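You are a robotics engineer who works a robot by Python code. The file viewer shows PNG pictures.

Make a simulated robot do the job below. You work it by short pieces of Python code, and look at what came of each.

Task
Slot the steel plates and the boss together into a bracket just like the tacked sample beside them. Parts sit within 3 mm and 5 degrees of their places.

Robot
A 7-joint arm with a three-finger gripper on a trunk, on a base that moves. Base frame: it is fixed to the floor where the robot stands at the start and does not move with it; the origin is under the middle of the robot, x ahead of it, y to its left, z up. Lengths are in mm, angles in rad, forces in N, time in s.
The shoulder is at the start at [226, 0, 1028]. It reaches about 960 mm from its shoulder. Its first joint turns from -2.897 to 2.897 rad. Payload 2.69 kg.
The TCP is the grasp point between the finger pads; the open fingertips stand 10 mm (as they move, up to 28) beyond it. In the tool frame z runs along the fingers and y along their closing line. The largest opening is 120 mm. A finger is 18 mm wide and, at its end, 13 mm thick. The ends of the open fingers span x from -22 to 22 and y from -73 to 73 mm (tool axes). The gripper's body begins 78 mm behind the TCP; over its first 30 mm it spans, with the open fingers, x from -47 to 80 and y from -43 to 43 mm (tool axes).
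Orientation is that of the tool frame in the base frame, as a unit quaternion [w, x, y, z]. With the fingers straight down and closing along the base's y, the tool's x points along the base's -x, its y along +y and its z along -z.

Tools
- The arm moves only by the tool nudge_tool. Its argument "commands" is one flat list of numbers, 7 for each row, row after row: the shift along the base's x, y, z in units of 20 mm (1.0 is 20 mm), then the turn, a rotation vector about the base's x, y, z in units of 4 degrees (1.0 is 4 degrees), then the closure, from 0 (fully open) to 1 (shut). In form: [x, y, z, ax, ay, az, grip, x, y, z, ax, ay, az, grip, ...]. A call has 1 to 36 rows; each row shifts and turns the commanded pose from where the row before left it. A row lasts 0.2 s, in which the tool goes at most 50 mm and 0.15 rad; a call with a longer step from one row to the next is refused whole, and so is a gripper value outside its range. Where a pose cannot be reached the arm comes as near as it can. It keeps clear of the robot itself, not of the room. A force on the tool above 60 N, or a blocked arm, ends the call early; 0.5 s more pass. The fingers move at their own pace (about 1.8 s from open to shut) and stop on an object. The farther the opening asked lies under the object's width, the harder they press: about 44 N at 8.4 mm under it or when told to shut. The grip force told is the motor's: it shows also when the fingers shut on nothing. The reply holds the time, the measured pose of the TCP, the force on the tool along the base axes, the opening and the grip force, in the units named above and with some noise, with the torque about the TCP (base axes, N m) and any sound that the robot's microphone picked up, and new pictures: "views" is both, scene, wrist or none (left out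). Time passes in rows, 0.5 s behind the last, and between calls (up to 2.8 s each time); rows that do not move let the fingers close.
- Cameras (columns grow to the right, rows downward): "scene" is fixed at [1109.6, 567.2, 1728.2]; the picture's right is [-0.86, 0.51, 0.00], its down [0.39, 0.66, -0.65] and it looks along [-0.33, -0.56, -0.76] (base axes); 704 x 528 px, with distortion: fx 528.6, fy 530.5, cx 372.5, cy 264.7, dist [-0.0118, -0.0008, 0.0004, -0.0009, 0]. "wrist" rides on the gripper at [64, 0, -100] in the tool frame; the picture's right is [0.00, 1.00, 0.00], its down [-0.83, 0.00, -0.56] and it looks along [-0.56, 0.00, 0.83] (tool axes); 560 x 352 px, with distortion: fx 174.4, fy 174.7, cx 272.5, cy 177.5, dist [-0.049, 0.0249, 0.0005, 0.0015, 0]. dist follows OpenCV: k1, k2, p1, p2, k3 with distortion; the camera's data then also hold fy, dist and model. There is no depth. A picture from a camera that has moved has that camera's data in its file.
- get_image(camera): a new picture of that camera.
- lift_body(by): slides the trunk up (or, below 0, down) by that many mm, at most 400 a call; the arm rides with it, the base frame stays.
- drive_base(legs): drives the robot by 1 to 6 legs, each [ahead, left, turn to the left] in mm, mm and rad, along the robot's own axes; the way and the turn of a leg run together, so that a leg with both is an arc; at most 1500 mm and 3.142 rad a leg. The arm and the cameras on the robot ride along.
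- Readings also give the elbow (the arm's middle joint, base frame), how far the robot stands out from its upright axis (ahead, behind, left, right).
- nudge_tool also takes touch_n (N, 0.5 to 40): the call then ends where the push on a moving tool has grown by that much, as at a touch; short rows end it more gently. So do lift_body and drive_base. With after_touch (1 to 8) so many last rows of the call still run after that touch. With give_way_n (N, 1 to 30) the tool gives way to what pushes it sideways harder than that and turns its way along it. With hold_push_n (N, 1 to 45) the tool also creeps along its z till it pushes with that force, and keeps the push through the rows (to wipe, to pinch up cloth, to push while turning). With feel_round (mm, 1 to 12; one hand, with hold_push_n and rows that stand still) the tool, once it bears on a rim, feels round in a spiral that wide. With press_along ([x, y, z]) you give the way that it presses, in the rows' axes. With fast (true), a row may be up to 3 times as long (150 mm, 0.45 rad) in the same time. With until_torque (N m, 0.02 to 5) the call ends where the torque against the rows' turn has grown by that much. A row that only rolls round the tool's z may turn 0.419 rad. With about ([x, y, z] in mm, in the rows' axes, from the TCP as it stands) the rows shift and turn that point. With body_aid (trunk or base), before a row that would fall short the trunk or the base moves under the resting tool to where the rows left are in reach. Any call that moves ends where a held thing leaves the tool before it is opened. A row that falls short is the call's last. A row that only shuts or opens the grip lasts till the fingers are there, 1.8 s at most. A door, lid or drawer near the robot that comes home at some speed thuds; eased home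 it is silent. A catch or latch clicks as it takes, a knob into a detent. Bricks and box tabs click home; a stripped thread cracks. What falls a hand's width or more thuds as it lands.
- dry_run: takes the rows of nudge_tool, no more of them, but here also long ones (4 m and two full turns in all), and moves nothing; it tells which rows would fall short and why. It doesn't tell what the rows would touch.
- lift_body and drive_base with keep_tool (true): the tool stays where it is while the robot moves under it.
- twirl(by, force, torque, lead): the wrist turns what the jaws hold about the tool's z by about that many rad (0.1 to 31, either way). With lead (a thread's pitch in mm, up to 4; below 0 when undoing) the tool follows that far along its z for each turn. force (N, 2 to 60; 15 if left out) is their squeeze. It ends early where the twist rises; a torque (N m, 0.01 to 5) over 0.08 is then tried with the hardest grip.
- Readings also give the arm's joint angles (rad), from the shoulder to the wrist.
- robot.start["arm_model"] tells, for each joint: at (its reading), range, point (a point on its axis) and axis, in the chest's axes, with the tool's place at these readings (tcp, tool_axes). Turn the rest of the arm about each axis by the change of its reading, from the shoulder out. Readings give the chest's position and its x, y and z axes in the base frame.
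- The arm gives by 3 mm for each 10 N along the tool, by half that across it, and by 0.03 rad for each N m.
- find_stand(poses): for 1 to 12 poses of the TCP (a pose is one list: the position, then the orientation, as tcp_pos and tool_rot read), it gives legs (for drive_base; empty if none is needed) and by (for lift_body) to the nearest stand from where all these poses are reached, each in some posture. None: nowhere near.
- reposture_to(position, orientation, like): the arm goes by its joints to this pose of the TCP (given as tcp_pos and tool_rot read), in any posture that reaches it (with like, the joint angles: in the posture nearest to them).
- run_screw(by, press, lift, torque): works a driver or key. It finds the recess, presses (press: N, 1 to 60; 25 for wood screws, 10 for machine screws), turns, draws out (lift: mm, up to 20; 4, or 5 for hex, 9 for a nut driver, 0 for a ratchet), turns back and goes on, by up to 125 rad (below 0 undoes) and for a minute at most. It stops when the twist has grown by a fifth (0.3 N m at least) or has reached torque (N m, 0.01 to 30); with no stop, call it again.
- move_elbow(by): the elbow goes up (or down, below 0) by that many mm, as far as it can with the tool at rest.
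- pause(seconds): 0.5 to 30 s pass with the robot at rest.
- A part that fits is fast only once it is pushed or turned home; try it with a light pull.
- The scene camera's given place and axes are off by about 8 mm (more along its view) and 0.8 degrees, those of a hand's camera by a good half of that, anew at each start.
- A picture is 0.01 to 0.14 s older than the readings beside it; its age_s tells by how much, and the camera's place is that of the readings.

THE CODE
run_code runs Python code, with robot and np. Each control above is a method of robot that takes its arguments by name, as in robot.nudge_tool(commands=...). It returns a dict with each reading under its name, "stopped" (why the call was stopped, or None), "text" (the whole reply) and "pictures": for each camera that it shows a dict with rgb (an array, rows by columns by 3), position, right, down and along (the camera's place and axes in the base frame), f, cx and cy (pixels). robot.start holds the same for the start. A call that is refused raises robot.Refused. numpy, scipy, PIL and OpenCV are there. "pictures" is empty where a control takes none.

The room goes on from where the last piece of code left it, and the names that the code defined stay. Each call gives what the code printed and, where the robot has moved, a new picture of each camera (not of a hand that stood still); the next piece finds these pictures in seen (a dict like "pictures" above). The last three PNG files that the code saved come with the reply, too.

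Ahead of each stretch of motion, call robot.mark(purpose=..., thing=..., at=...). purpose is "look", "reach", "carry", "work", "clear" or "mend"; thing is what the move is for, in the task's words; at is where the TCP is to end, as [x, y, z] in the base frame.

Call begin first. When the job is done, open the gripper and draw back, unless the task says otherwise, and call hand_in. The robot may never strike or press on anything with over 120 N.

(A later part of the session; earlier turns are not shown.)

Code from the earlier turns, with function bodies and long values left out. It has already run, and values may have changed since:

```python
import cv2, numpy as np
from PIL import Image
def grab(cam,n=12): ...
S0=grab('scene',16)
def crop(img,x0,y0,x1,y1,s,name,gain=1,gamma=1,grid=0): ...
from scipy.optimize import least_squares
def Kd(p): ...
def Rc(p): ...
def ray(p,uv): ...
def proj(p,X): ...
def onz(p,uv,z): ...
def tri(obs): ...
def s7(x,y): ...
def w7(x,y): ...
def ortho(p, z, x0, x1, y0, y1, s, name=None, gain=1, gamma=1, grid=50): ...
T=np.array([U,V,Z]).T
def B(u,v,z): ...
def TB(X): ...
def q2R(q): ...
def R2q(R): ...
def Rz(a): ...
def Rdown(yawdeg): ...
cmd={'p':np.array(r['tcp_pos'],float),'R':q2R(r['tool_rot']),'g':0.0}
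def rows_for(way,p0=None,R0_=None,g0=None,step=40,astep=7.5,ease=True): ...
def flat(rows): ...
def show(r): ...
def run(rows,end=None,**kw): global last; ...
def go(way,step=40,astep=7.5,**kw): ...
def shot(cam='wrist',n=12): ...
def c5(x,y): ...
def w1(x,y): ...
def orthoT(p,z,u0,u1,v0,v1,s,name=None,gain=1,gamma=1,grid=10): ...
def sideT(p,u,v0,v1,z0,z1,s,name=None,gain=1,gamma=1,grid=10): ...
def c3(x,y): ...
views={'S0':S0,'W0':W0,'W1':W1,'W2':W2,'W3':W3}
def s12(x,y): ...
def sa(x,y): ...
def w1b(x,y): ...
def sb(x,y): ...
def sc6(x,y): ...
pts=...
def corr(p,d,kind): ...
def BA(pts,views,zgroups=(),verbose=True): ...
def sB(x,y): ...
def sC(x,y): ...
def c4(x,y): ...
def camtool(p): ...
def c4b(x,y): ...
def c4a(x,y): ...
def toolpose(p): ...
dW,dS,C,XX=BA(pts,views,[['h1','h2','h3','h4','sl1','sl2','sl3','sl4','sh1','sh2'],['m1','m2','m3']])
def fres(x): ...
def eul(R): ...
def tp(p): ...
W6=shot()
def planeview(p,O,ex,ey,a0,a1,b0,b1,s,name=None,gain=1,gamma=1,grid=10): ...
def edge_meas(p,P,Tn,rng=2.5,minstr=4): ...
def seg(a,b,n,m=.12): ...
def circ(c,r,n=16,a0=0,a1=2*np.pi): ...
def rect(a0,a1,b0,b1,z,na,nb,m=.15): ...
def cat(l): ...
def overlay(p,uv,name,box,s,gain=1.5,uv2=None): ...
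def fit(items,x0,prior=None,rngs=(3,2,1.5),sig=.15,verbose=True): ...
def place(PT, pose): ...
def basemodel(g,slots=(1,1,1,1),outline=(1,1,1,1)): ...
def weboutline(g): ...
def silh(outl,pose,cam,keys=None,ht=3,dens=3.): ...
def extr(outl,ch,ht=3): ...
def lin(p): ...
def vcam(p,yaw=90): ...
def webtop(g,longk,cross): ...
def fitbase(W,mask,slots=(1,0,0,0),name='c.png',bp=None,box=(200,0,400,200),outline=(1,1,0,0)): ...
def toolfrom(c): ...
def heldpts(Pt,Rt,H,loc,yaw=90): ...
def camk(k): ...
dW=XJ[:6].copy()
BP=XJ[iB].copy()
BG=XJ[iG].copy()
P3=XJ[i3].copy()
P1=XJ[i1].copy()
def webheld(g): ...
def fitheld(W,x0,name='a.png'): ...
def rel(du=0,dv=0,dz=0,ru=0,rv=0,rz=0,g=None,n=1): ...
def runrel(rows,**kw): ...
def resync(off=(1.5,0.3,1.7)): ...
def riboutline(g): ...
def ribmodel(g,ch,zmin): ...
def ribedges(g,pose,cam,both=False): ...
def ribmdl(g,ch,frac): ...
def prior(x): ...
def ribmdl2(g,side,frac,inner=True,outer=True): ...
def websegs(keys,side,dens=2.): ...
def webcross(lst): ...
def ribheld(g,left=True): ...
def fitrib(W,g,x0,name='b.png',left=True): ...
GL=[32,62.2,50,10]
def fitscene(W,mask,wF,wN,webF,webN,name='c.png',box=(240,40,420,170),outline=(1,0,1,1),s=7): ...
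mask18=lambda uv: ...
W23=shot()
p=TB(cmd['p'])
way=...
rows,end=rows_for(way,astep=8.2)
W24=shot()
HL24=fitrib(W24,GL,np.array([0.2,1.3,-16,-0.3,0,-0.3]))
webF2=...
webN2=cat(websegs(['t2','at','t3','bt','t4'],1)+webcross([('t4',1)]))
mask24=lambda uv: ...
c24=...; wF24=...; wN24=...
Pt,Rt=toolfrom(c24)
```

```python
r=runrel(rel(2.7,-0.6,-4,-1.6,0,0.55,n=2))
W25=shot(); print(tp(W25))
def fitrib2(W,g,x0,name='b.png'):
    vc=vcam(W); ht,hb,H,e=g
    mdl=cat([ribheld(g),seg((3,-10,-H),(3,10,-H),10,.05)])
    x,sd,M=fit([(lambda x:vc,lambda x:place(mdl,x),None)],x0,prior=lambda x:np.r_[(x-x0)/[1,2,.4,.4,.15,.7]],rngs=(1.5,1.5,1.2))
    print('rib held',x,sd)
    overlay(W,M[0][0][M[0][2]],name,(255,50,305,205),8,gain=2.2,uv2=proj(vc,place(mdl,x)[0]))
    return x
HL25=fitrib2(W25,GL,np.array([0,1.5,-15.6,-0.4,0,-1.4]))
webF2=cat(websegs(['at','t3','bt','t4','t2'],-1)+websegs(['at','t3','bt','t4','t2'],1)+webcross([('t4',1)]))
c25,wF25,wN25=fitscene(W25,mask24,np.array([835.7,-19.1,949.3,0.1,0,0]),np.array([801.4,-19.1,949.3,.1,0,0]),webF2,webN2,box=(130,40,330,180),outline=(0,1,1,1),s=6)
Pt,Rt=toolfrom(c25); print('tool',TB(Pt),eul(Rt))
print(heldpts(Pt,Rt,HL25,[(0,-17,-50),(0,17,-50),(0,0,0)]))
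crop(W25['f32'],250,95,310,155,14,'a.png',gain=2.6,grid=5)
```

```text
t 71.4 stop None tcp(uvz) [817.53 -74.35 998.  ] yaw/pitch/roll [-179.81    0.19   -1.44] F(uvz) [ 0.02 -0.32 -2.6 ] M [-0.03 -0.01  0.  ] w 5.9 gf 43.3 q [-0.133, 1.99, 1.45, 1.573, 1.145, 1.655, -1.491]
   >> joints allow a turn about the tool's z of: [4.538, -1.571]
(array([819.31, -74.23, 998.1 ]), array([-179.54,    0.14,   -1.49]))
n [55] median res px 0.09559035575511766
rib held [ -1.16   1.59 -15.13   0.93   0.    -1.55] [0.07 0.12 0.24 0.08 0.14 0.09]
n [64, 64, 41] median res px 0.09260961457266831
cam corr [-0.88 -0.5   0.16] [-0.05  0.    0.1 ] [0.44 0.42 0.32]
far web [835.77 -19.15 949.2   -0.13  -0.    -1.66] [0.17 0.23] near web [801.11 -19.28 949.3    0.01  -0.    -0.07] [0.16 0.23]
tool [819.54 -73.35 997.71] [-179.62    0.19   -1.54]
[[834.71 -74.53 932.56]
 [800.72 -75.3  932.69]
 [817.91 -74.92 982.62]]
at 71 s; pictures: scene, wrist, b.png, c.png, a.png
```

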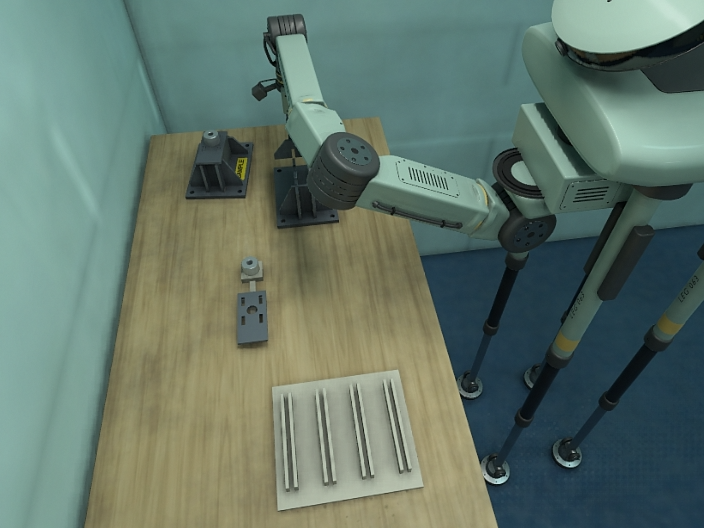

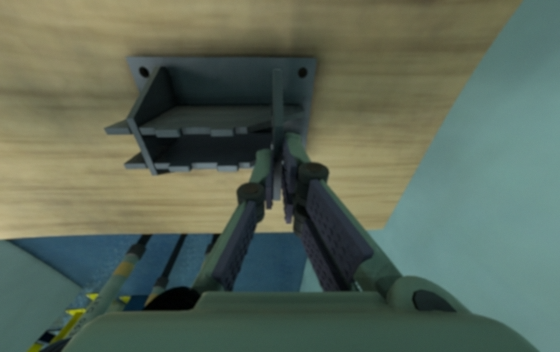

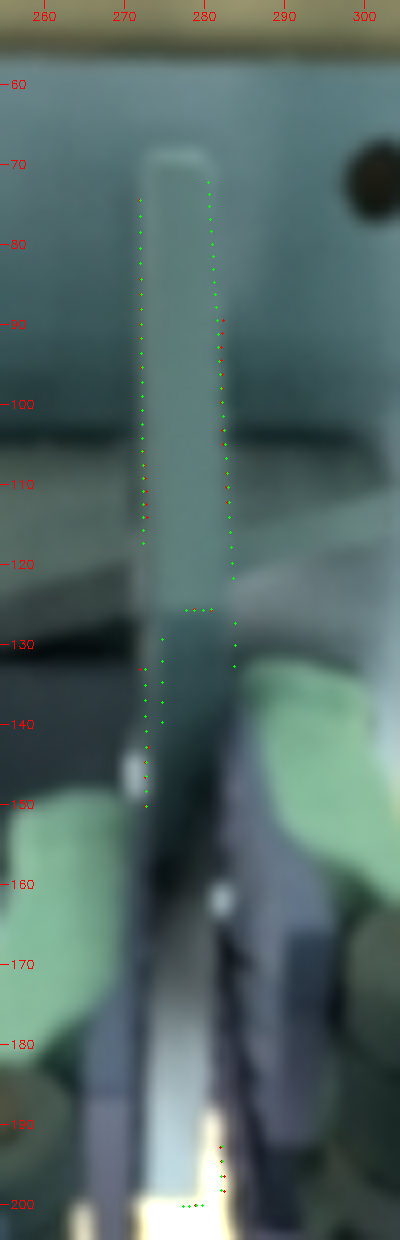

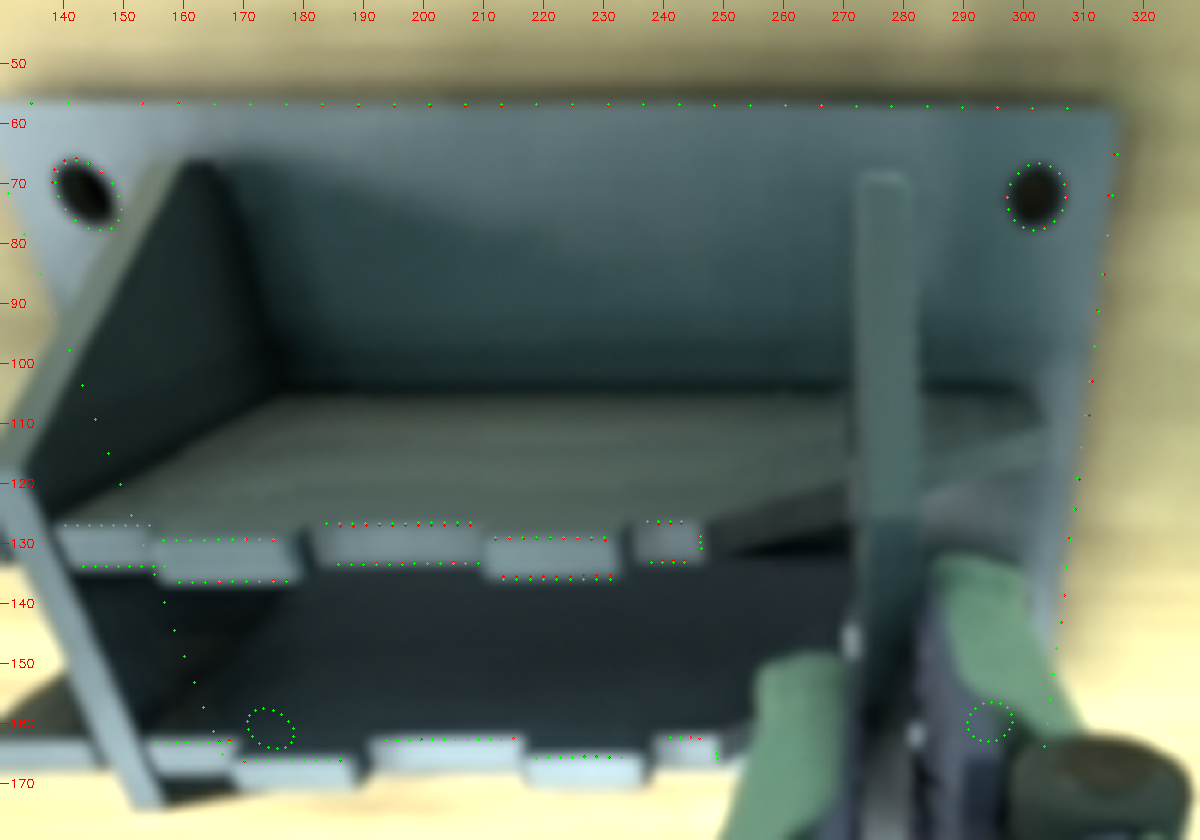

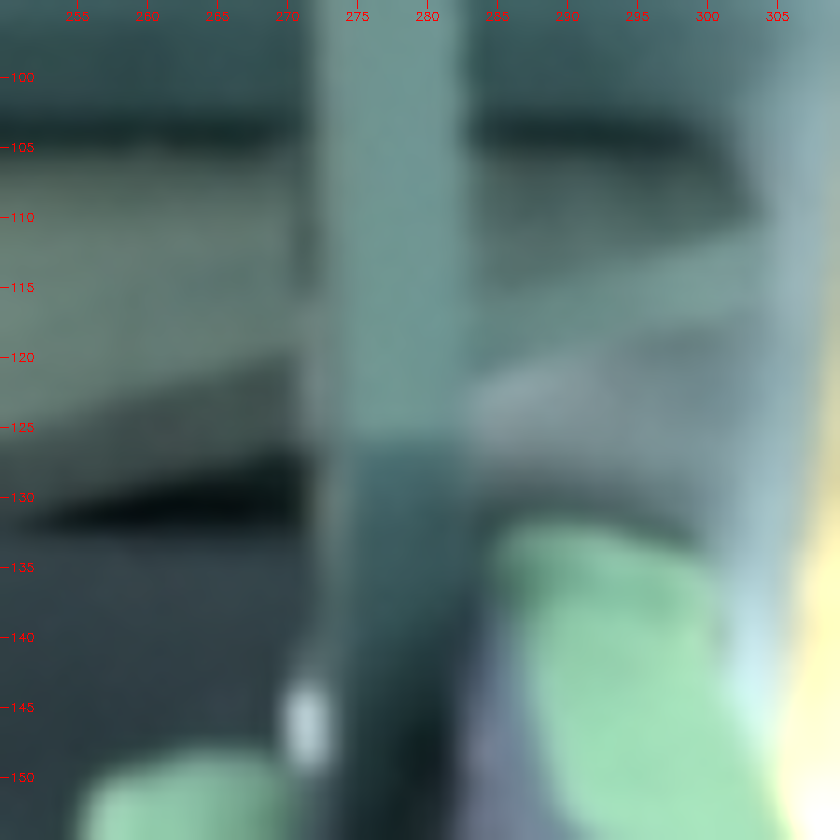

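```python
Lm=lin(W25)['f32'].mean(2)
np.set_printoptions(precision=1,suppress=True,linewidth=200)
print('col',np.arange(266,288))
for r0,r1 in((90,96),(103,104),(108,113),(117,118),(122,124),(129,131),(135,139),(145,147)):
    print(r0,r1,Lm[r0:r1+1,266:288].mean(0))
print(Lm[140:150,302:306].max(1))
np.set_printoptions(precision=2,suppress=True,linewidth=160)
for w in (np.array([835.7,-19.1,949.3,0.1,0,0]),np.array([801.4,-19.1,949.3,.1,0,0])):
    loc=np.array([(3,-51.6,-20.4),(3,-51.6,-50),(3,-58.4,-26.7)]); print(proj(c25,place((loc,loc),w)[0]).T)
vc=vcam(W25)
for H in (HL24,HL25):
    loc=np.array([(3,-40,-50),(3,-17,-50),(3,0,-50),(3,17,-50),(-3,-17,-50),(-3,17,-50.)]); print(proj(vc,place((loc,loc),H)[0]).T)
```

```text
col [266 267 268 269 270 271 272 273 274 275 276 277 278 279 280 281 282 283 284 285 286 287]
90 96 [ 5.8  5.9  5.8  5.6  5.5  6.4  9.6 13.6 15.  15.  15.3 15.4 15.7 15.8 15.9 15.2 12.5  8.6  7.   7.   7.1  7.2]
103 104 [ 1.4  1.5  1.6  1.9  2.3  3.3  6.6 11.4 13.9 15.1 15.9 15.7 16.1 16.  15.9 15.1 11.3  5.8  2.9  2.1  1.8  1.6]
108 113 [ 8.5  8.5  8.6  8.7  7.7  6.3  7.7 11.3 13.8 15.2 15.8 15.9 16.  16.1 16.  15.7 14.1 11.3  8.8  7.7  7.3  7. ]
117 118 [10.1  9.8  9.7  9.8 10.1 11.1 12.1 12.5 13.6 15.2 15.8 15.9 16.1 16.  16.1 16.1 15.2 13.9 12.5 12.2 12.3 12.6]
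122 124 [ 4.6  4.2  4.2  4.4  5.4  8.5 12.  12.4 13.2 15.1 15.9 16.2 16.4 16.  15.8 15.5 15.7 16.8 18.6 19.7 20.3 20.1]
129 131 [ 0.3  0.3  0.3  0.4  0.5  1.4  4.7  8.9 10.   8.3  7.1  6.8  6.8  6.4  6.   6.   6.3  6.6  6.1  5.8  5.9  6.1]
135 139 [ 3.2  3.1  3.1  3.1  3.1  3.3  4.6  6.3  6.6  5.6  4.9  4.8  4.6  4.3  4.1  3.9  3.7  3.6  4.7  6.7  8.7 11.4]
145 147 [ 3.2  3.1  2.9  4.2 14.9 32.  29.7 14.7  5.6  2.7  2.   1.6  1.3  1.   0.9  1.1  2.8  6.6 10.6 13.2 15.3 18. ]
[45.  47.2 49.1 51.  52.3 53.6 55.  55.7 54.2 53. ]
[[271.62 270.89 278.44]
 [119.31 111.48 117.45]]
[[271.33 270.7  277.49]
 [152.32 141.22 149.67]]
[[272.04 271.7  271.48 271.3  278.16 277.09]
 [ 97.72 124.26 141.42 156.83 124.27 156.81]]
[[272.29 272.58 272.77 272.94 278.98 278.7 ]
 [ 98.64 124.9  141.94 157.27 124.76 157.13]]
at 71 s; pictures: none, as the robot has not moved
```

```python
rows=rel(0.7,0.6,-1.5)+rel(0,0.1,-12,n=8)+rel(0,0.2,-12,n=3)+rel(0,0.2,-19,n=8)
r=runrel(rows,touch_n=7)
W26=shot(); print(tp(W26))
crop(W26['f32'],130,40,340,220,5,'a.png',gain=1.8,grid=10)
```

```text
t 75.6 stop stopped in row 19: the force on the tool changed by as much as was asked; the commanded pose now lies on the row's line, as far along as the tool got tcp(uvz) [818.31 -74.15 962.8 ] yaw/pitch/roll [-179.81    0.19   -1.44] F(uvz) [-0.06 -0.13 -1.5 ] M [ 0.02 -0.01  0.  ] w 5.9 gf 43.1 q [-0.14, 1.951, 1.492, 1.62, 1.183, 1.6, -1.508]
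   >> joints allow a turn about the tool's z of: [4.538, -1.571]
   >> stopped in row 19: the force on the tool changed by as much as was asked; the commanded pose now lies on the row's line, as far along as the tool got
(array([819.45, -74.45, 963.12]), array([-179.59,    0.06,   -1.46]))
at 76 s; pictures: scene, wrist, a.png
```

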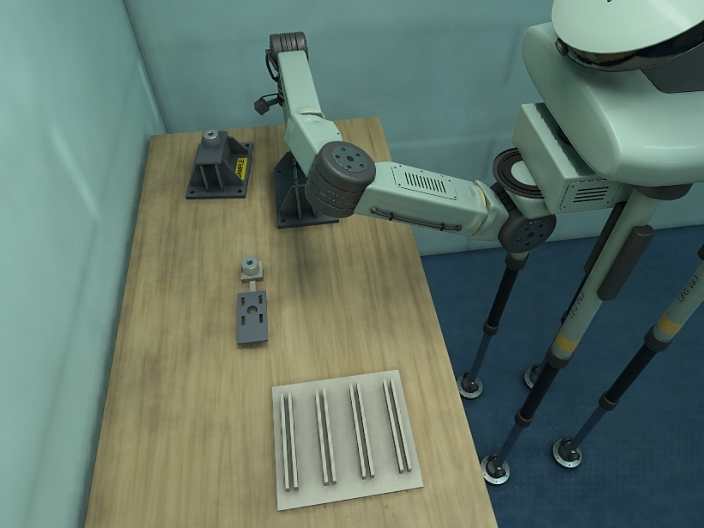

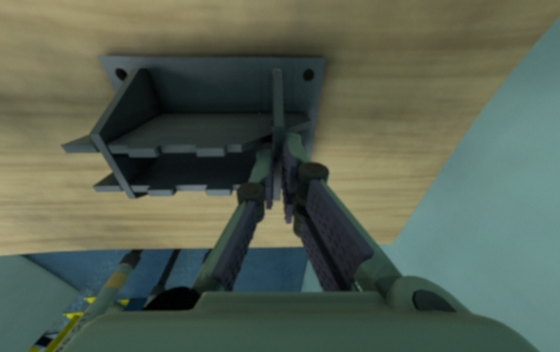

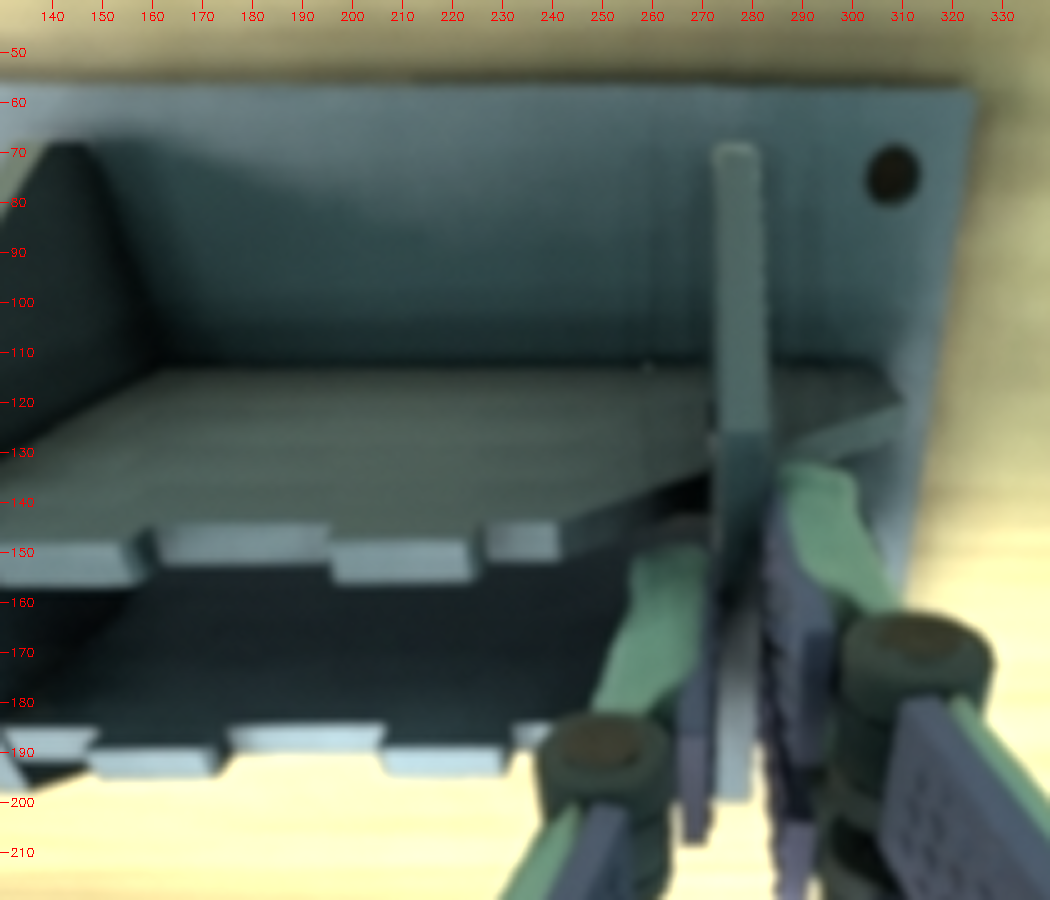

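```python
webF3=cat(websegs(['t3','bt','t4'],-1)+websegs(['t3','bt','t4'],1)+webcross([('t4',1)]))
webN3=cat(websegs(['at','t3','bt'],1))
mask26=lambda uv:~((uv[:,0]>270)&(uv[:,0]<285))&~((uv[:,0]>236)&(uv[:,1]>156))&~((uv[:,0]>280)&(uv[:,1]>130))&~((uv[:,0]<160)&(uv[:,1]>80)&(uv[:,1]<140))&~((uv[:,1]>160)&(uv[:,1]<181))
c26,wF26,wN26=fitscene(W26,mask26,np.array([835.7,-19.1,949.3,0.1,0,0]),np.array([801.4,-19.1,949.3,.1,0,0]),webF3,webN3,box=(95,40,335,200),outline=(0,1,1,1),s=5)
Pt,Rt=toolfrom(c26); print('tool',TB(Pt),eul(Rt))
HLm=np.array([-0.2,1.55,-15.2,-0.2,0,-1.0])
print(heldpts(Pt,Rt,HLm,[(0,-17,-50),(0,17,-50),(0,-17,-25),(0,17,-25),(0,0,0)]))
Lm=lin(W26)['f32'].mean(2)
np.set_printoptions(precision=1,suppress=True,linewidth=200)
print('col',np.arange(266,288))
for r0,r1 in((75,85),(90,96),(103,108),(115,118),(121,123),(126,128),(130,131),(135,139),(144,147)):
    print(r0,r1,Lm[r0:r1+1,266:288].mean(0))
np.set_printoptions(precision=2,suppress=True,linewidth=160)
crop(W26['f32'],250,100,310,160,14,'a.png',gain=2.8,grid=5)
w=np.array([835.7,-19.1,949.3,0.1,0,0]); loc=np.array([(3,-51.6,-20.4),(3,-51.6,-55),(3,-58.4,-26.7),(3,-58.4,-55)]); print(proj(c26,place((loc,loc),w)[0]).T)
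```

```text
n [67, 52, 30] median res px 0.09348071447622341
cam corr [-0.73 -1.18 -0.4 ] [-0.31  0.04  0.09] [0.4  0.56 0.34]
far web [835.78 -19.09 949.08   0.05   0.    -2.48] [0.27 0.24] near web [801.33 -19.1  949.3   -0.23  -0.     0.03] [0.18 0.7 ]
tool [820.13 -73.8  963.13] [-179.64    0.37   -1.55]
[[835.15 -74.86 897.84]
 [801.15 -74.94 898.07]
 [835.31 -74.62 922.84]
 [801.31 -74.7  923.06]
 [818.48 -74.42 947.95]]
col [266 267 268 269 270 271 272 273 274 275 276 277 278 279 280 281 282 283 284 285 286 287]
75 85 [ 7.8  7.3  6.6  6.3  6.1  6.3  7.9 11.  13.5 14.6 14.9 15.1 15.3 15.7 16.1 14.7 10.6  7.9  7.4  7.7  8.4  9.2]
90 96 [ 5.7  5.2  4.8  4.8  4.9  5.3  6.6  9.5 12.7 14.6 15.1 15.2 15.4 15.8 16.  15.6 12.4  8.   6.4  6.3  6.6  7.2]
103 108 [ 2.7  2.5  2.1  2.1  2.2  2.4  4.2  7.9 11.9 14.3 15.3 15.4 15.6 15.7 15.7 15.2 12.1  6.7  3.3  2.7  3.1  3.5]
115 118 [ 4.4  4.3  4.2  4.   3.8  3.8  4.7  7.4 11.2 14.2 15.4 15.5 15.6 15.8 15.8 15.2 13.5  9.2  5.4  3.9  3.7  3.6]
121 123 [ 5.3  4.9  5.   5.   4.6  3.   2.7  5.8 10.6 14.4 15.6 15.6 15.6 15.8 15.6 15.2 14.  10.7  7.4  5.6  4.8  4.2]
126 128 [5.7 5.3 5.  5.  4.9 6.3 8.2 9.  9.4 9.6 9.4 9.4 9.3 9.  8.8 8.7 8.8 7.9 6.2 5.  4.4 4.1]
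130 131 [5.  4.8 4.7 4.7 4.8 5.3 6.7 7.4 7.8 7.1 6.5 6.4 6.1 5.7 5.5 5.5 5.8 6.  5.7 5.5 5.9 6.3]
135 139 [0.6 0.4 0.2 0.1 0.1 0.3 2.1 4.8 5.7 5.2 4.9 4.7 4.5 4.2 4.  3.9 3.6 3.4 4.3 6.1 7.7 9.9]
144 147 [ 2.8  2.7  2.7  2.5  2.6  3.2  5.1  6.5  4.7  2.8  2.1  1.7  1.4  1.1  1.   1.2  2.7  5.7  9.1 11.6 13.6 16.4]
[[272.22 271.12 280.41 278.33]
 [132.75 119.72 129.96 119.71]]
at 76 s; pictures: c.png, a.png
```

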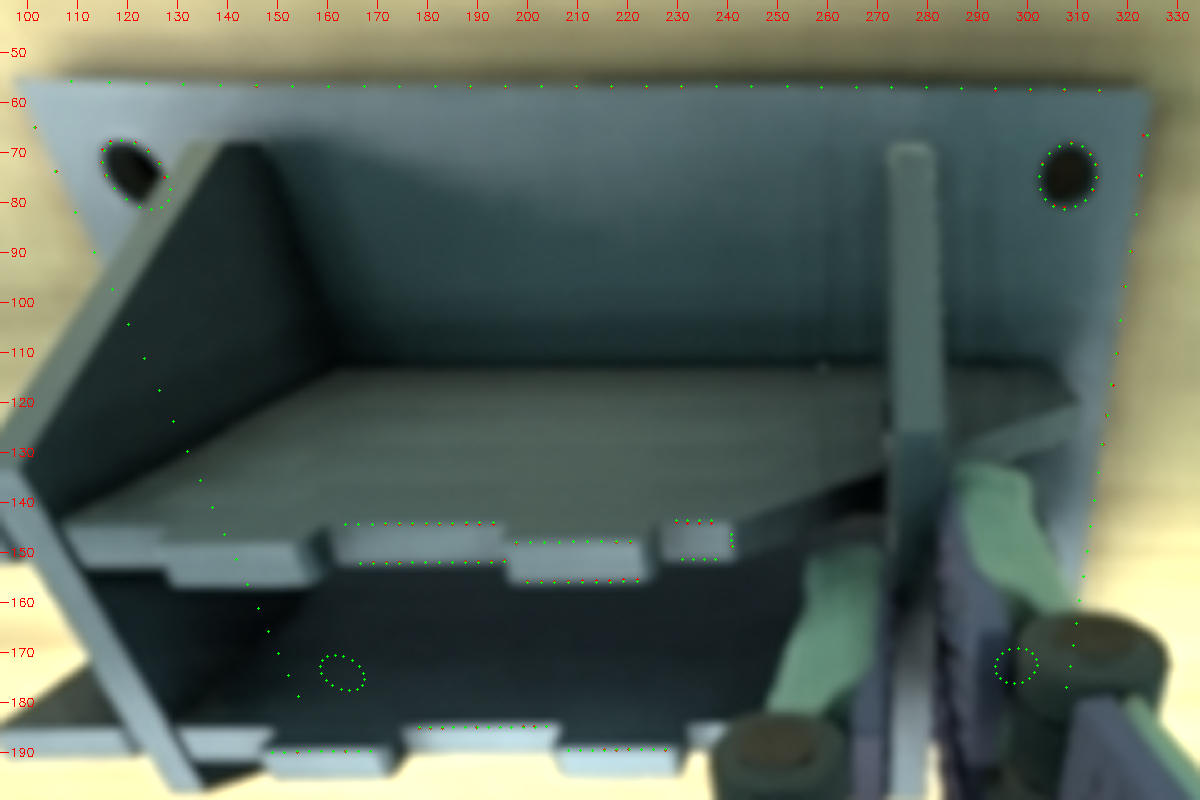

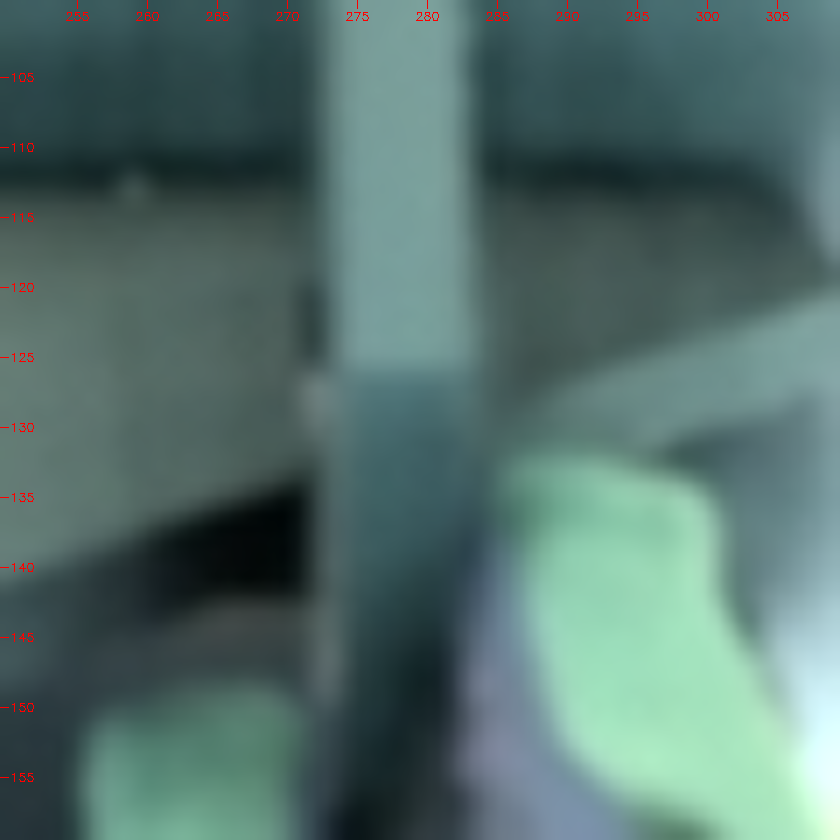

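```python
resync(off=(2.3,1.5,1.5))
rows=rel(0,0.8,0.3,0.6,0,0)+rel(0,0,-10.5,n=7)
r=runrel(rows,touch_n=7)
W27=shot(); print(tp(W27))
crop(W27['f32'],200,40,340,220,6,'a.png',gain=2,grid=10)
```

```text
t 77.5 stop None tcp(uvz) [818.47 -73.44 952.2 ] yaw/pitch/roll [-179.7     0.03   -1.06] F(uvz) [ 0.22 -1.1  -3.1 ] M [-0.05 -0.02 -0.01] w 5.9 gf 43.3 q [-0.138, 1.943, 1.508, 1.63, 1.196, 1.59, -1.511]
   >> joints allow a turn about the tool's z of: [4.538, -1.571]
(array([820.26, -72.04, 950.91]), array([-179.47,   -0.01,   -0.89]))
at 78 s; pictures: scene, wrist, a.png
```

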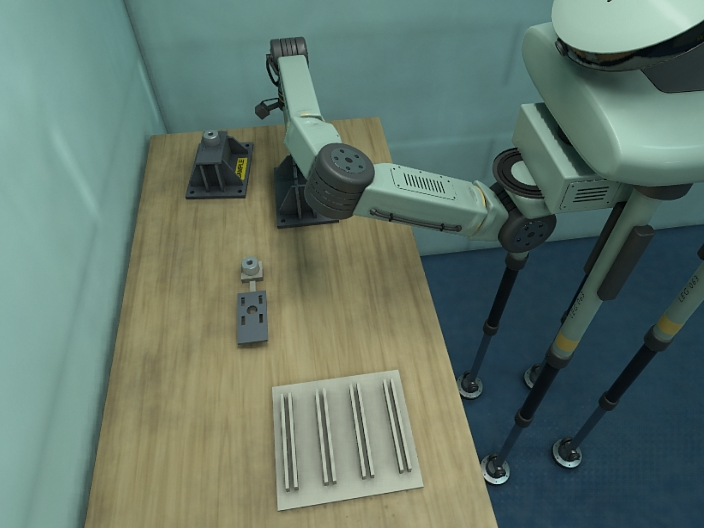

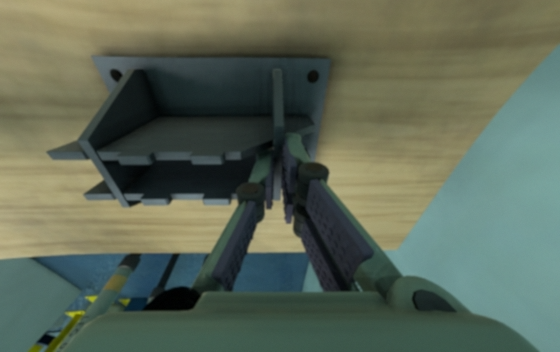

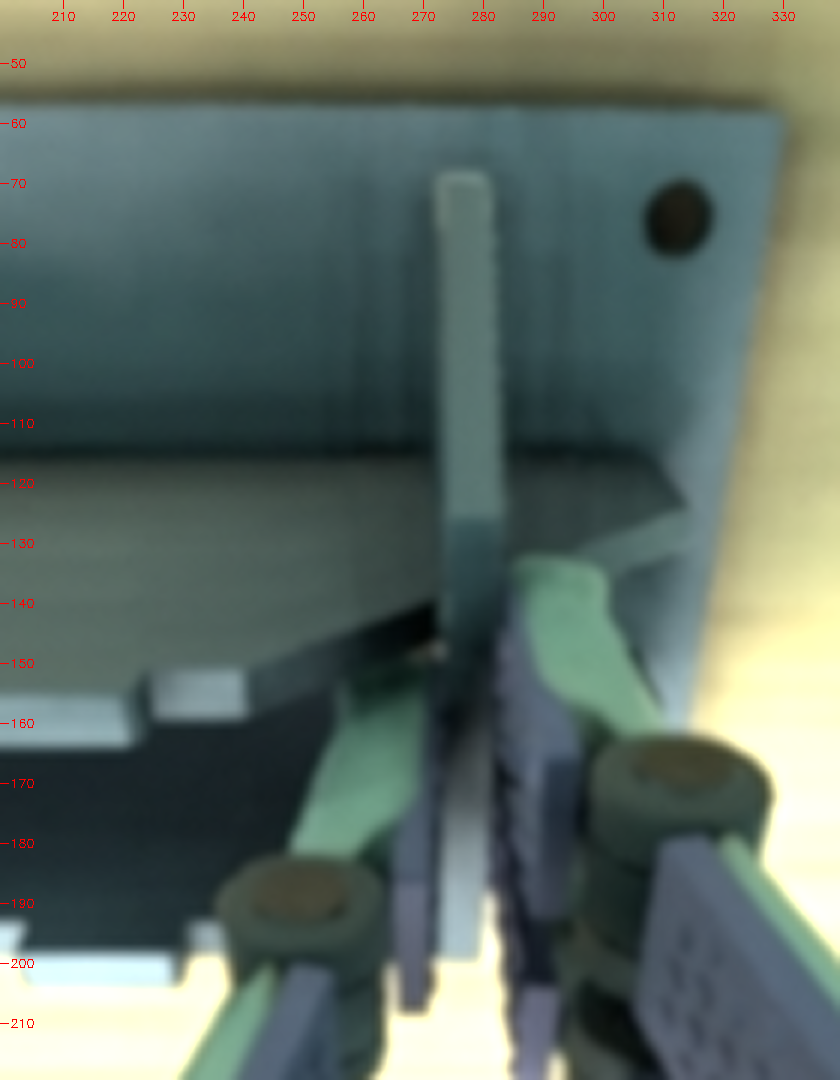

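```python
robot.mark(purpose="clear",thing="low rib plate",at=list(B(819,-73,1000)))
r=runrel(rel(g=0.9)+rel(g=0.9))
W28=shot(); print(tp(W28))
crop(W28['f32'],200,40,340,220,6,'a.png',gain=2,grid=10)
c=corr(W28,dW,0)
loc=np.array([(818.5+32,-74.1,919.3),(818.5-32,-74.1,919.3)]); print('expected top corners',proj(c,loc@T.T))
# scene camera re-calibration from the base plate holes and others
cW6=corr(W6,dW,0)
def c6(x,y): return (105+x/6-.5,0+y/6-.5)
views['S0']=S0
Xs=[];us=[]
P_,_=place((np.array([[i*BG[2],j*BG[3],0] for i,j in((-1,-1),(1,-1),(-1,1),(1,1))]),np.zeros((4,3))),BP)
for X,h in zip(P_,('h1','h2','h3','h4')): Xs.append(X); us.append(pts[h]['S0'])
for loc,pose,n in (((0,90,0),P3,'w3 tall end'),((0,45,6),P3,'w3 tab2 +v'),((0,0,6),P3,'w3 tab1 +v'),((0,90,0),P1,'w1 tall end'),((0,25,6),P1,'w1 tabA +v'),((0,-20,6),P1,'w1 tabB +v')):
    Xs.append(place((np.array([loc],float),np.zeros((1,3))),pose)[0][0]); us.append(pts[n]['S0'])
s=least_squares(lambda d:np.r_[(proj(corr(S0,d,0),np.array(Xs))-np.array(us)).ravel()/.3,d[:3]/6,d[3:]/.009],dS); dS=s.x; print(dS[:3],np.degrees(dS[3:]),s.fun[:20]*.3)
cS=corr(S0,dS,0)
for n,a,b in (('corner -v,+u',sb(204,437),c6(111,389)),('corner -v,-u',sb(457,412),c6(418,531)),('corner +v,+u',sb(204,885),c6(112,899)),('corner +v,-u',sb(474,854),c6(348,982)),('hole',sb(334,586),c6(252,675))):
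    X,e=tri([(cS,a),(cW6,b)]); print(n,TB(X),e)
```

```text
t 78.3 stop None tcp(uvz) [818.5  -73.53 952.2 ] yaw/pitch/roll [-179.7     0.03   -1.06] F(uvz) [-1.1  -0.22  0.  ] M [ 0.01 -0.02  0.03] w 11.8 gf 0.2 q [-0.138, 1.941, 1.508, 1.63, 1.196, 1.59, -1.511]
   >> mean force: [-0.08, 0.24, -0.89]
   >> joints allow a turn about the tool's z of: [4.538, -1.571]
(array([820.2 , -72.16, 950.92]), array([-179.47,   -0.  ,   -0.89]))
expected top corners [[280.02 118.83]
 [277.45 188.46]]
[ 1.05 -2.56 -3.59] [-0.46  0.83 -0.63] [-0.07 -0.11  0.15  0.   -0.09  0.06  0.15  0.08  0.31  0.09  0.   -0.08 -0.08 -0.27  0.05  0.26 -0.29 -0.03 -0.1  -0.01]
corner -v,+u [974.44 269.13 878.95] [array([-0., -0.]), array([0., 0.])]
corner -v,-u [919.02 269.02 877.27] [array([-0., -0.]), array([0.1, 0. ])]
corner +v,+u [974.19 385.49 878.84] [array([0., 0.]), array([-0.1, -0. ])]
corner +v,-u [918.82 385.41 877.46] [array([0.2, 0. ]), array([-0.2, -0.1])]
hole [946.76 313.47 878.53] [array([-0.1, -0. ]), array([0.1, 0.1])]
at 78 s; pictures: scene, wrist, a.png
```

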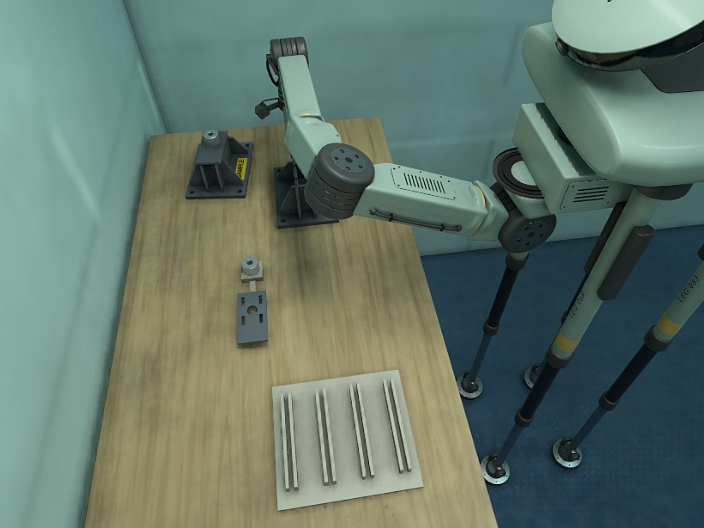

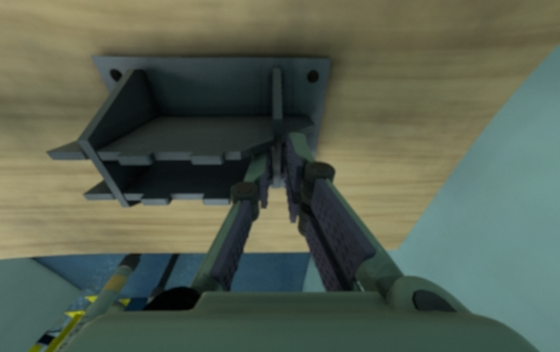

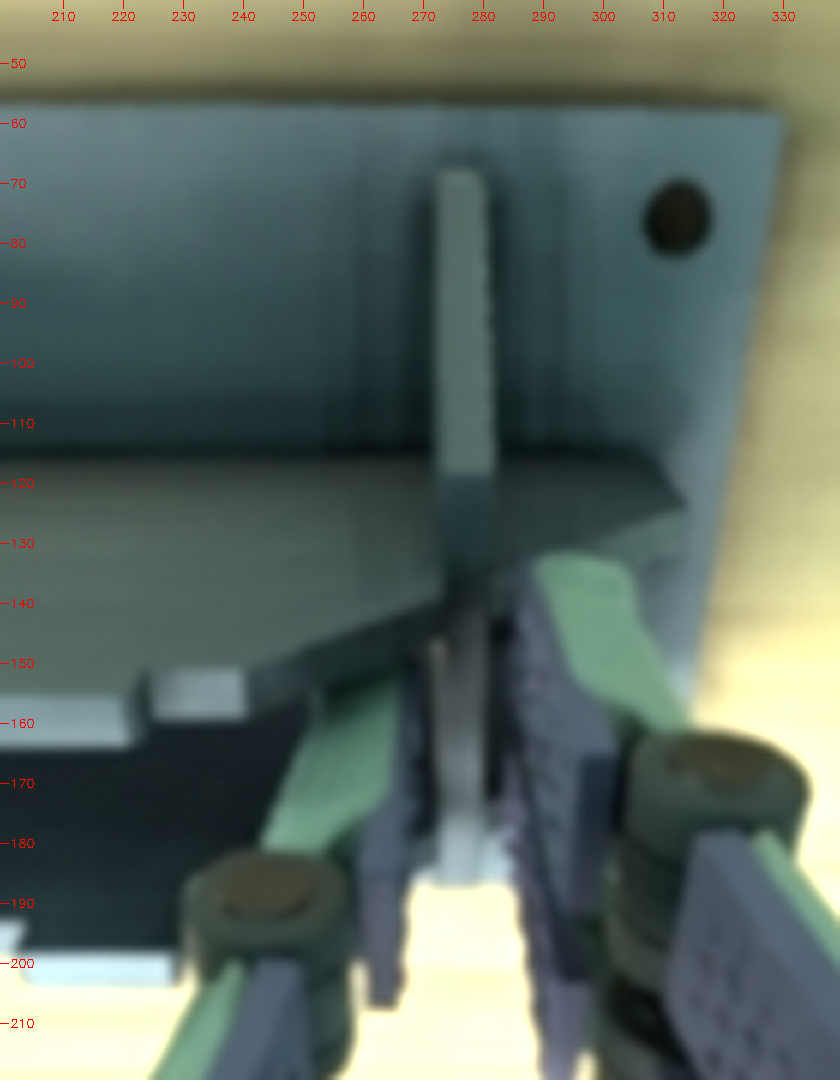

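```python
resync(off=(2.3,2,1.5)); p=TB(cmd['p']); print(p)
rows1,e1=rows_for([(B(p[0],p[1],1000),cmd['R'],0.9,25)])
rows2,e2=rows_for([(B(850,40,1010),Rdown(155),0.33,40),(B(936,295,960),Rdown(97),0.33,40),(B(944,326,925),Rdown(89.8),0.33,25)],*e1,astep=8.2)
d=robot.dry_run(commands=flat(rows1+rows2))['text']; print(len(rows1+rows2),d)
if d.startswith('every'):
    r=run(rows1,e1)
    robot.mark(purpose="reach",thing="top plate",at=list(B(946.6,328,892)))
    r=run(rows2,e2)
    W29=shot(); S29=shot('scene'); print(tp(W29))
    crop(W29['f32'],190,0,370,220,5,'a.png',gain=1.3,grid=10)
    crop(S29['f32'],180,120,350,235,7,'c.png',gain=1.8,grid=10)
```

```text
[817.05 -74.85 950.06]
16 every row is in reach
t 79.1 stop None tcp(uvz) [ 820.89  -71.95 1001.7 ] yaw/pitch/roll [-179.82    0.03   -1.06] F(uvz) [-0.3   0.21 -0.4 ] M [ 0.03 -0.01 -0.01] w 11.8 gf 0.0 q [-0.133, 2.0, 1.454, 1.562, 1.138, 1.662, -1.48]
   >> joints allow a turn about the tool's z of: [4.538, -1.571]
t 82.4 stop None tcp(uvz) [944.75 327.65 927.8 ] yaw/pitch/roll [89.74  0.19 -0.28] F(uvz) [ 0.26 -0.11 -0.4 ] M [0.   0.02 0.02] w 79.6 gf 0.0 q [-0.958, 1.772, 1.41, 1.665, 1.349, 1.705, 0.838]
   >> joints allow a turn about the tool's z of: [2.094, -3.84]
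(array([945.16, 328.23, 927.65]), array([89.99,  0.11, -0.32]))
at 82 s; pictures: scene, wrist, a.png, c.png
```

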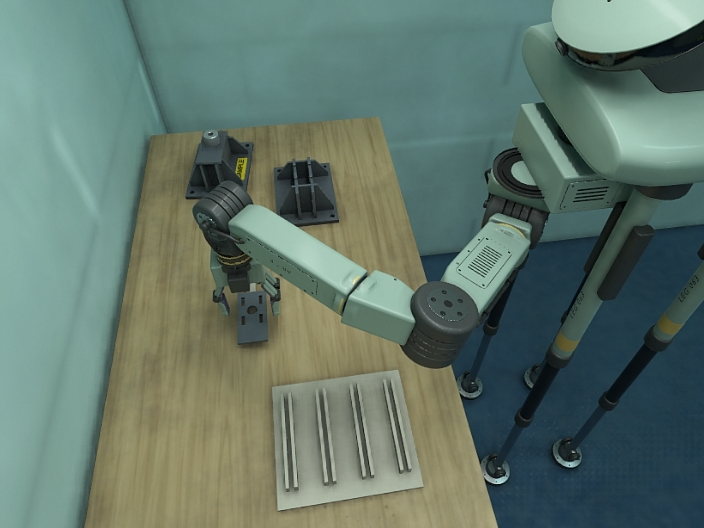

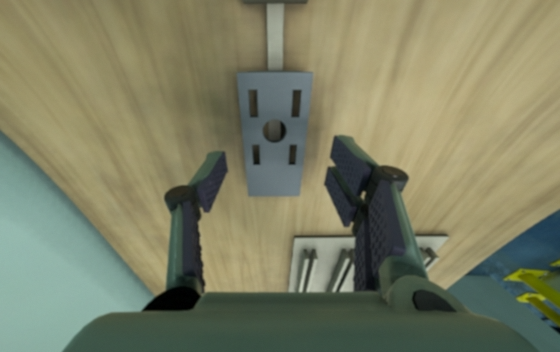

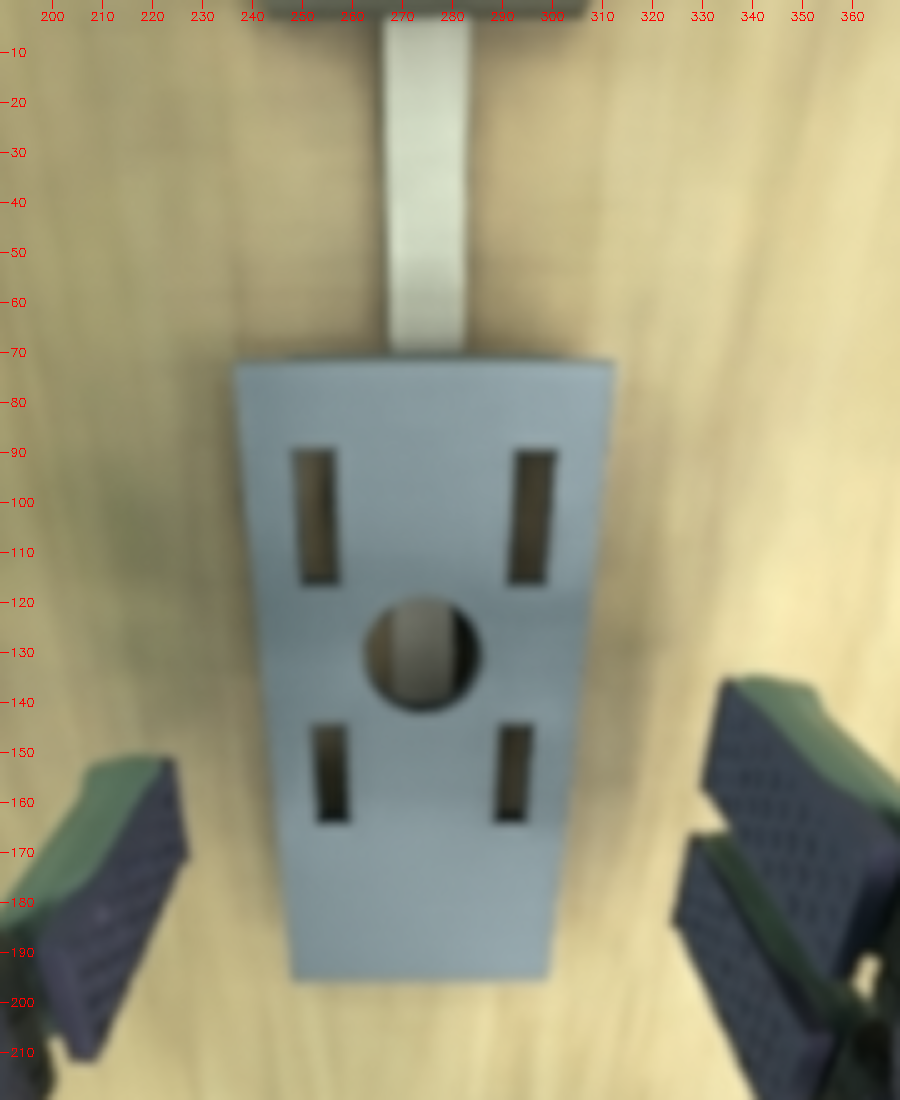

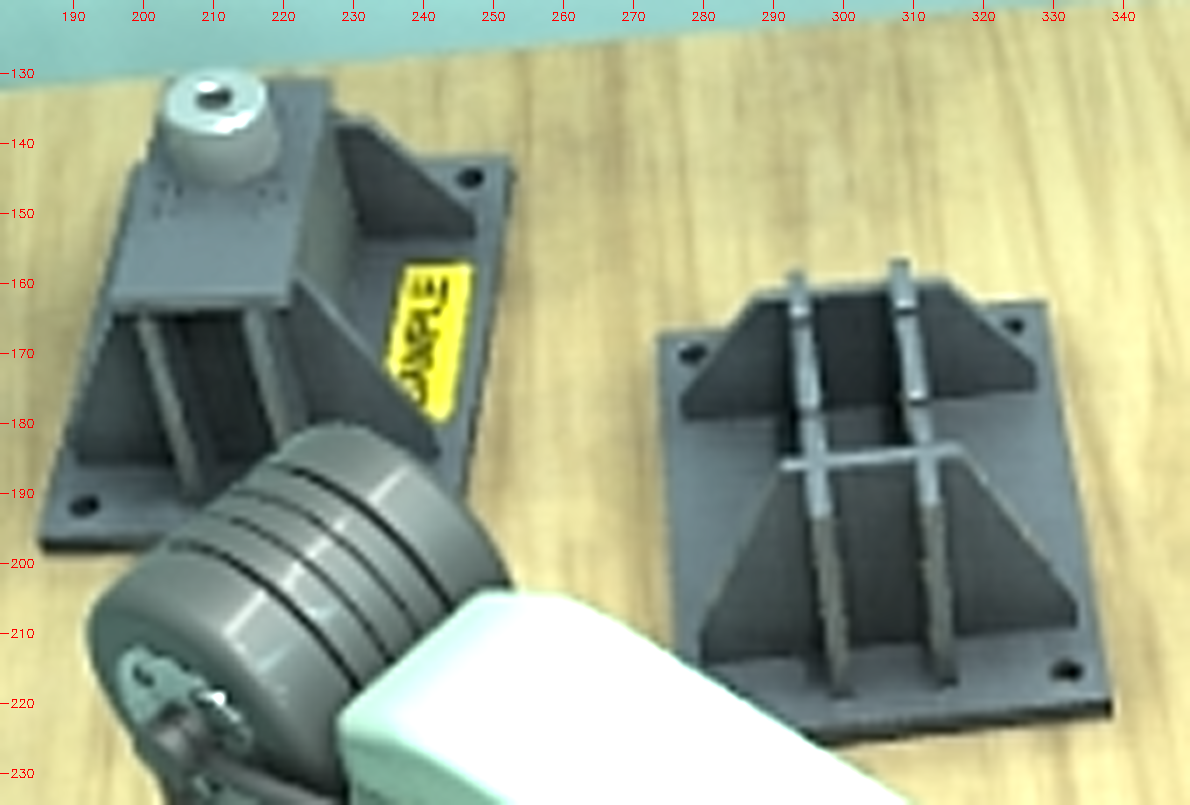

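```python
def topmodel(g,outline=(1,1,1,1),slots=(1,1,1,1),hole=True):
    hw,b0,b1,hr,sa,sw,sb_,sl=g   # origin at hole centre, z=0 top face
    l=[e for e,k in zip(rect(-hw,hw,b0,b1,0,16,30,.05),outline) if k]
    if hole: l.append(circ((0,0,0),hr,32))
    for k,(i,j) in zip(slots,[(-1,-1),(1,-1),(-1,1),(1,1)]):
        if k: l+=rect(i*sa-sw,i*sa+sw,j*sb_-sl,j*sb_+sl,0,3,8)
    return cat(l)
c29=lin(corr(W29,dW,0)); cW6=lin(corr(W6,dW,0))
xi=np.r_[946.7,313.5,877.8,0,0,0, 28,-44.5,72,10,17,3.4,22.5,10.8,np.zeros(12)]
items=[(lambda x:corr(c29,x[14:20],0),lambda x:place(topmodel(x[6:14],(1,1,0,1)),x[:6]),None),(lambda x:corr(cW6,x[20:26],0),lambda x:place(topmodel(x[6:14],(0,1,0,1)),x[:6]),None)]
x,sd,M=fit(items,xi,prior=lambda x:np.r_[(x-xi)[:14]/np.array([3,3,3,1,.1,.1,1,.5,2,2,.05,1,.05,1]),x[14:]/np.tile([.5,.5,.5,.0012,.0012,.0012],2)])
print(x[:6],x[6:14]); print(x[14:].reshape(-1,6)*[1,1,1,57.3,57.3,57.3]); TP=x[:6].copy(); TG=x[6:14].copy()
Pt,Rt=toolfrom(items[0][0](x)); print('tool',TB(Pt),eul(Rt))
overlay(W29,M[0][0][M[0][2]],'a.png',(225,60,325,205),7,uv2=proj(items[0][0](x),items[0][1](x)[0]))
# sample overlay
h=TB(onz(cS,[pts['sh1']['S0'],pts['sh2']['S0'],sa(146,868)],869.3)); print(h)
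ys=np.degrees(np.arctan2(-(h[1]-h[0])[0],(h[1]-h[0])[1])); cen=(h[0]+h[2])/2; SP=[cen[0],cen[1],869.3,ys]; print(SP)
def lines(a,cam,pose,polys,box,s,col=(255,0,0)):
    for pl in polys:
        pl=np.array(pl,float); uv=proj(cam,place((pl,pl),pose)[0]); q=((uv-box[:2]+.5)*s).astype(np.int32); cv2.polylines(a,[q],False,col,1)
an=np.linspace(0,2*np.pi,40)
polys=[[(-28,-32,86),(28,-32,86),(28,84.5,86),(-28,84.5,86),(-28,-32,86)],np.c_[10*np.cos(an),12.5+10*np.sin(an),86+0*an],
 [(-61,68,0),(-61,68,12),(-28,68,80),(28,68,80),(61,68,12),(61,68,0)],[(-61,-52,0),(-61,-52,10),(-32,-52,50),(32,-52,50)],[(-17,90,0),(-17,90,80)],[(17,90,0),(17,90,80)]]
box=np.array([180,120,265,205]); a=crop(S0['f32'],*box,12,None,gain=2,gamma=.8); lines(a,cS,SP,polys,box,12); Image.fromarray(a).save('b.png')
```

```text
n [196, 164] median res px 0.06763133273278125
[947.14 313.5  878.18   0.11   0.01  -0.05] [ 28.   -44.5   72.52  10.43  16.99   3.47  22.5   10.57]
[[ 0.12  0.61  0.34  0.12 -0.01  0.  ]
 [ 0.12 -0.62 -0.32 -0.07 -0.    0.01]]
tool [945.06 328.72 927.57] [89.98  0.1  -0.44]
[[ 952.47 -218.95  869.3 ]
 [ 971.74  -44.5   869.3 ]
 [1083.31  -56.6   869.3 ]]
[np.float64(1017.8905385807857), np.float64(-137.7777964755137), 869.3, np.float64(-6.304143834536646)]
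at 82 s; pictures: a.png, b.png
```

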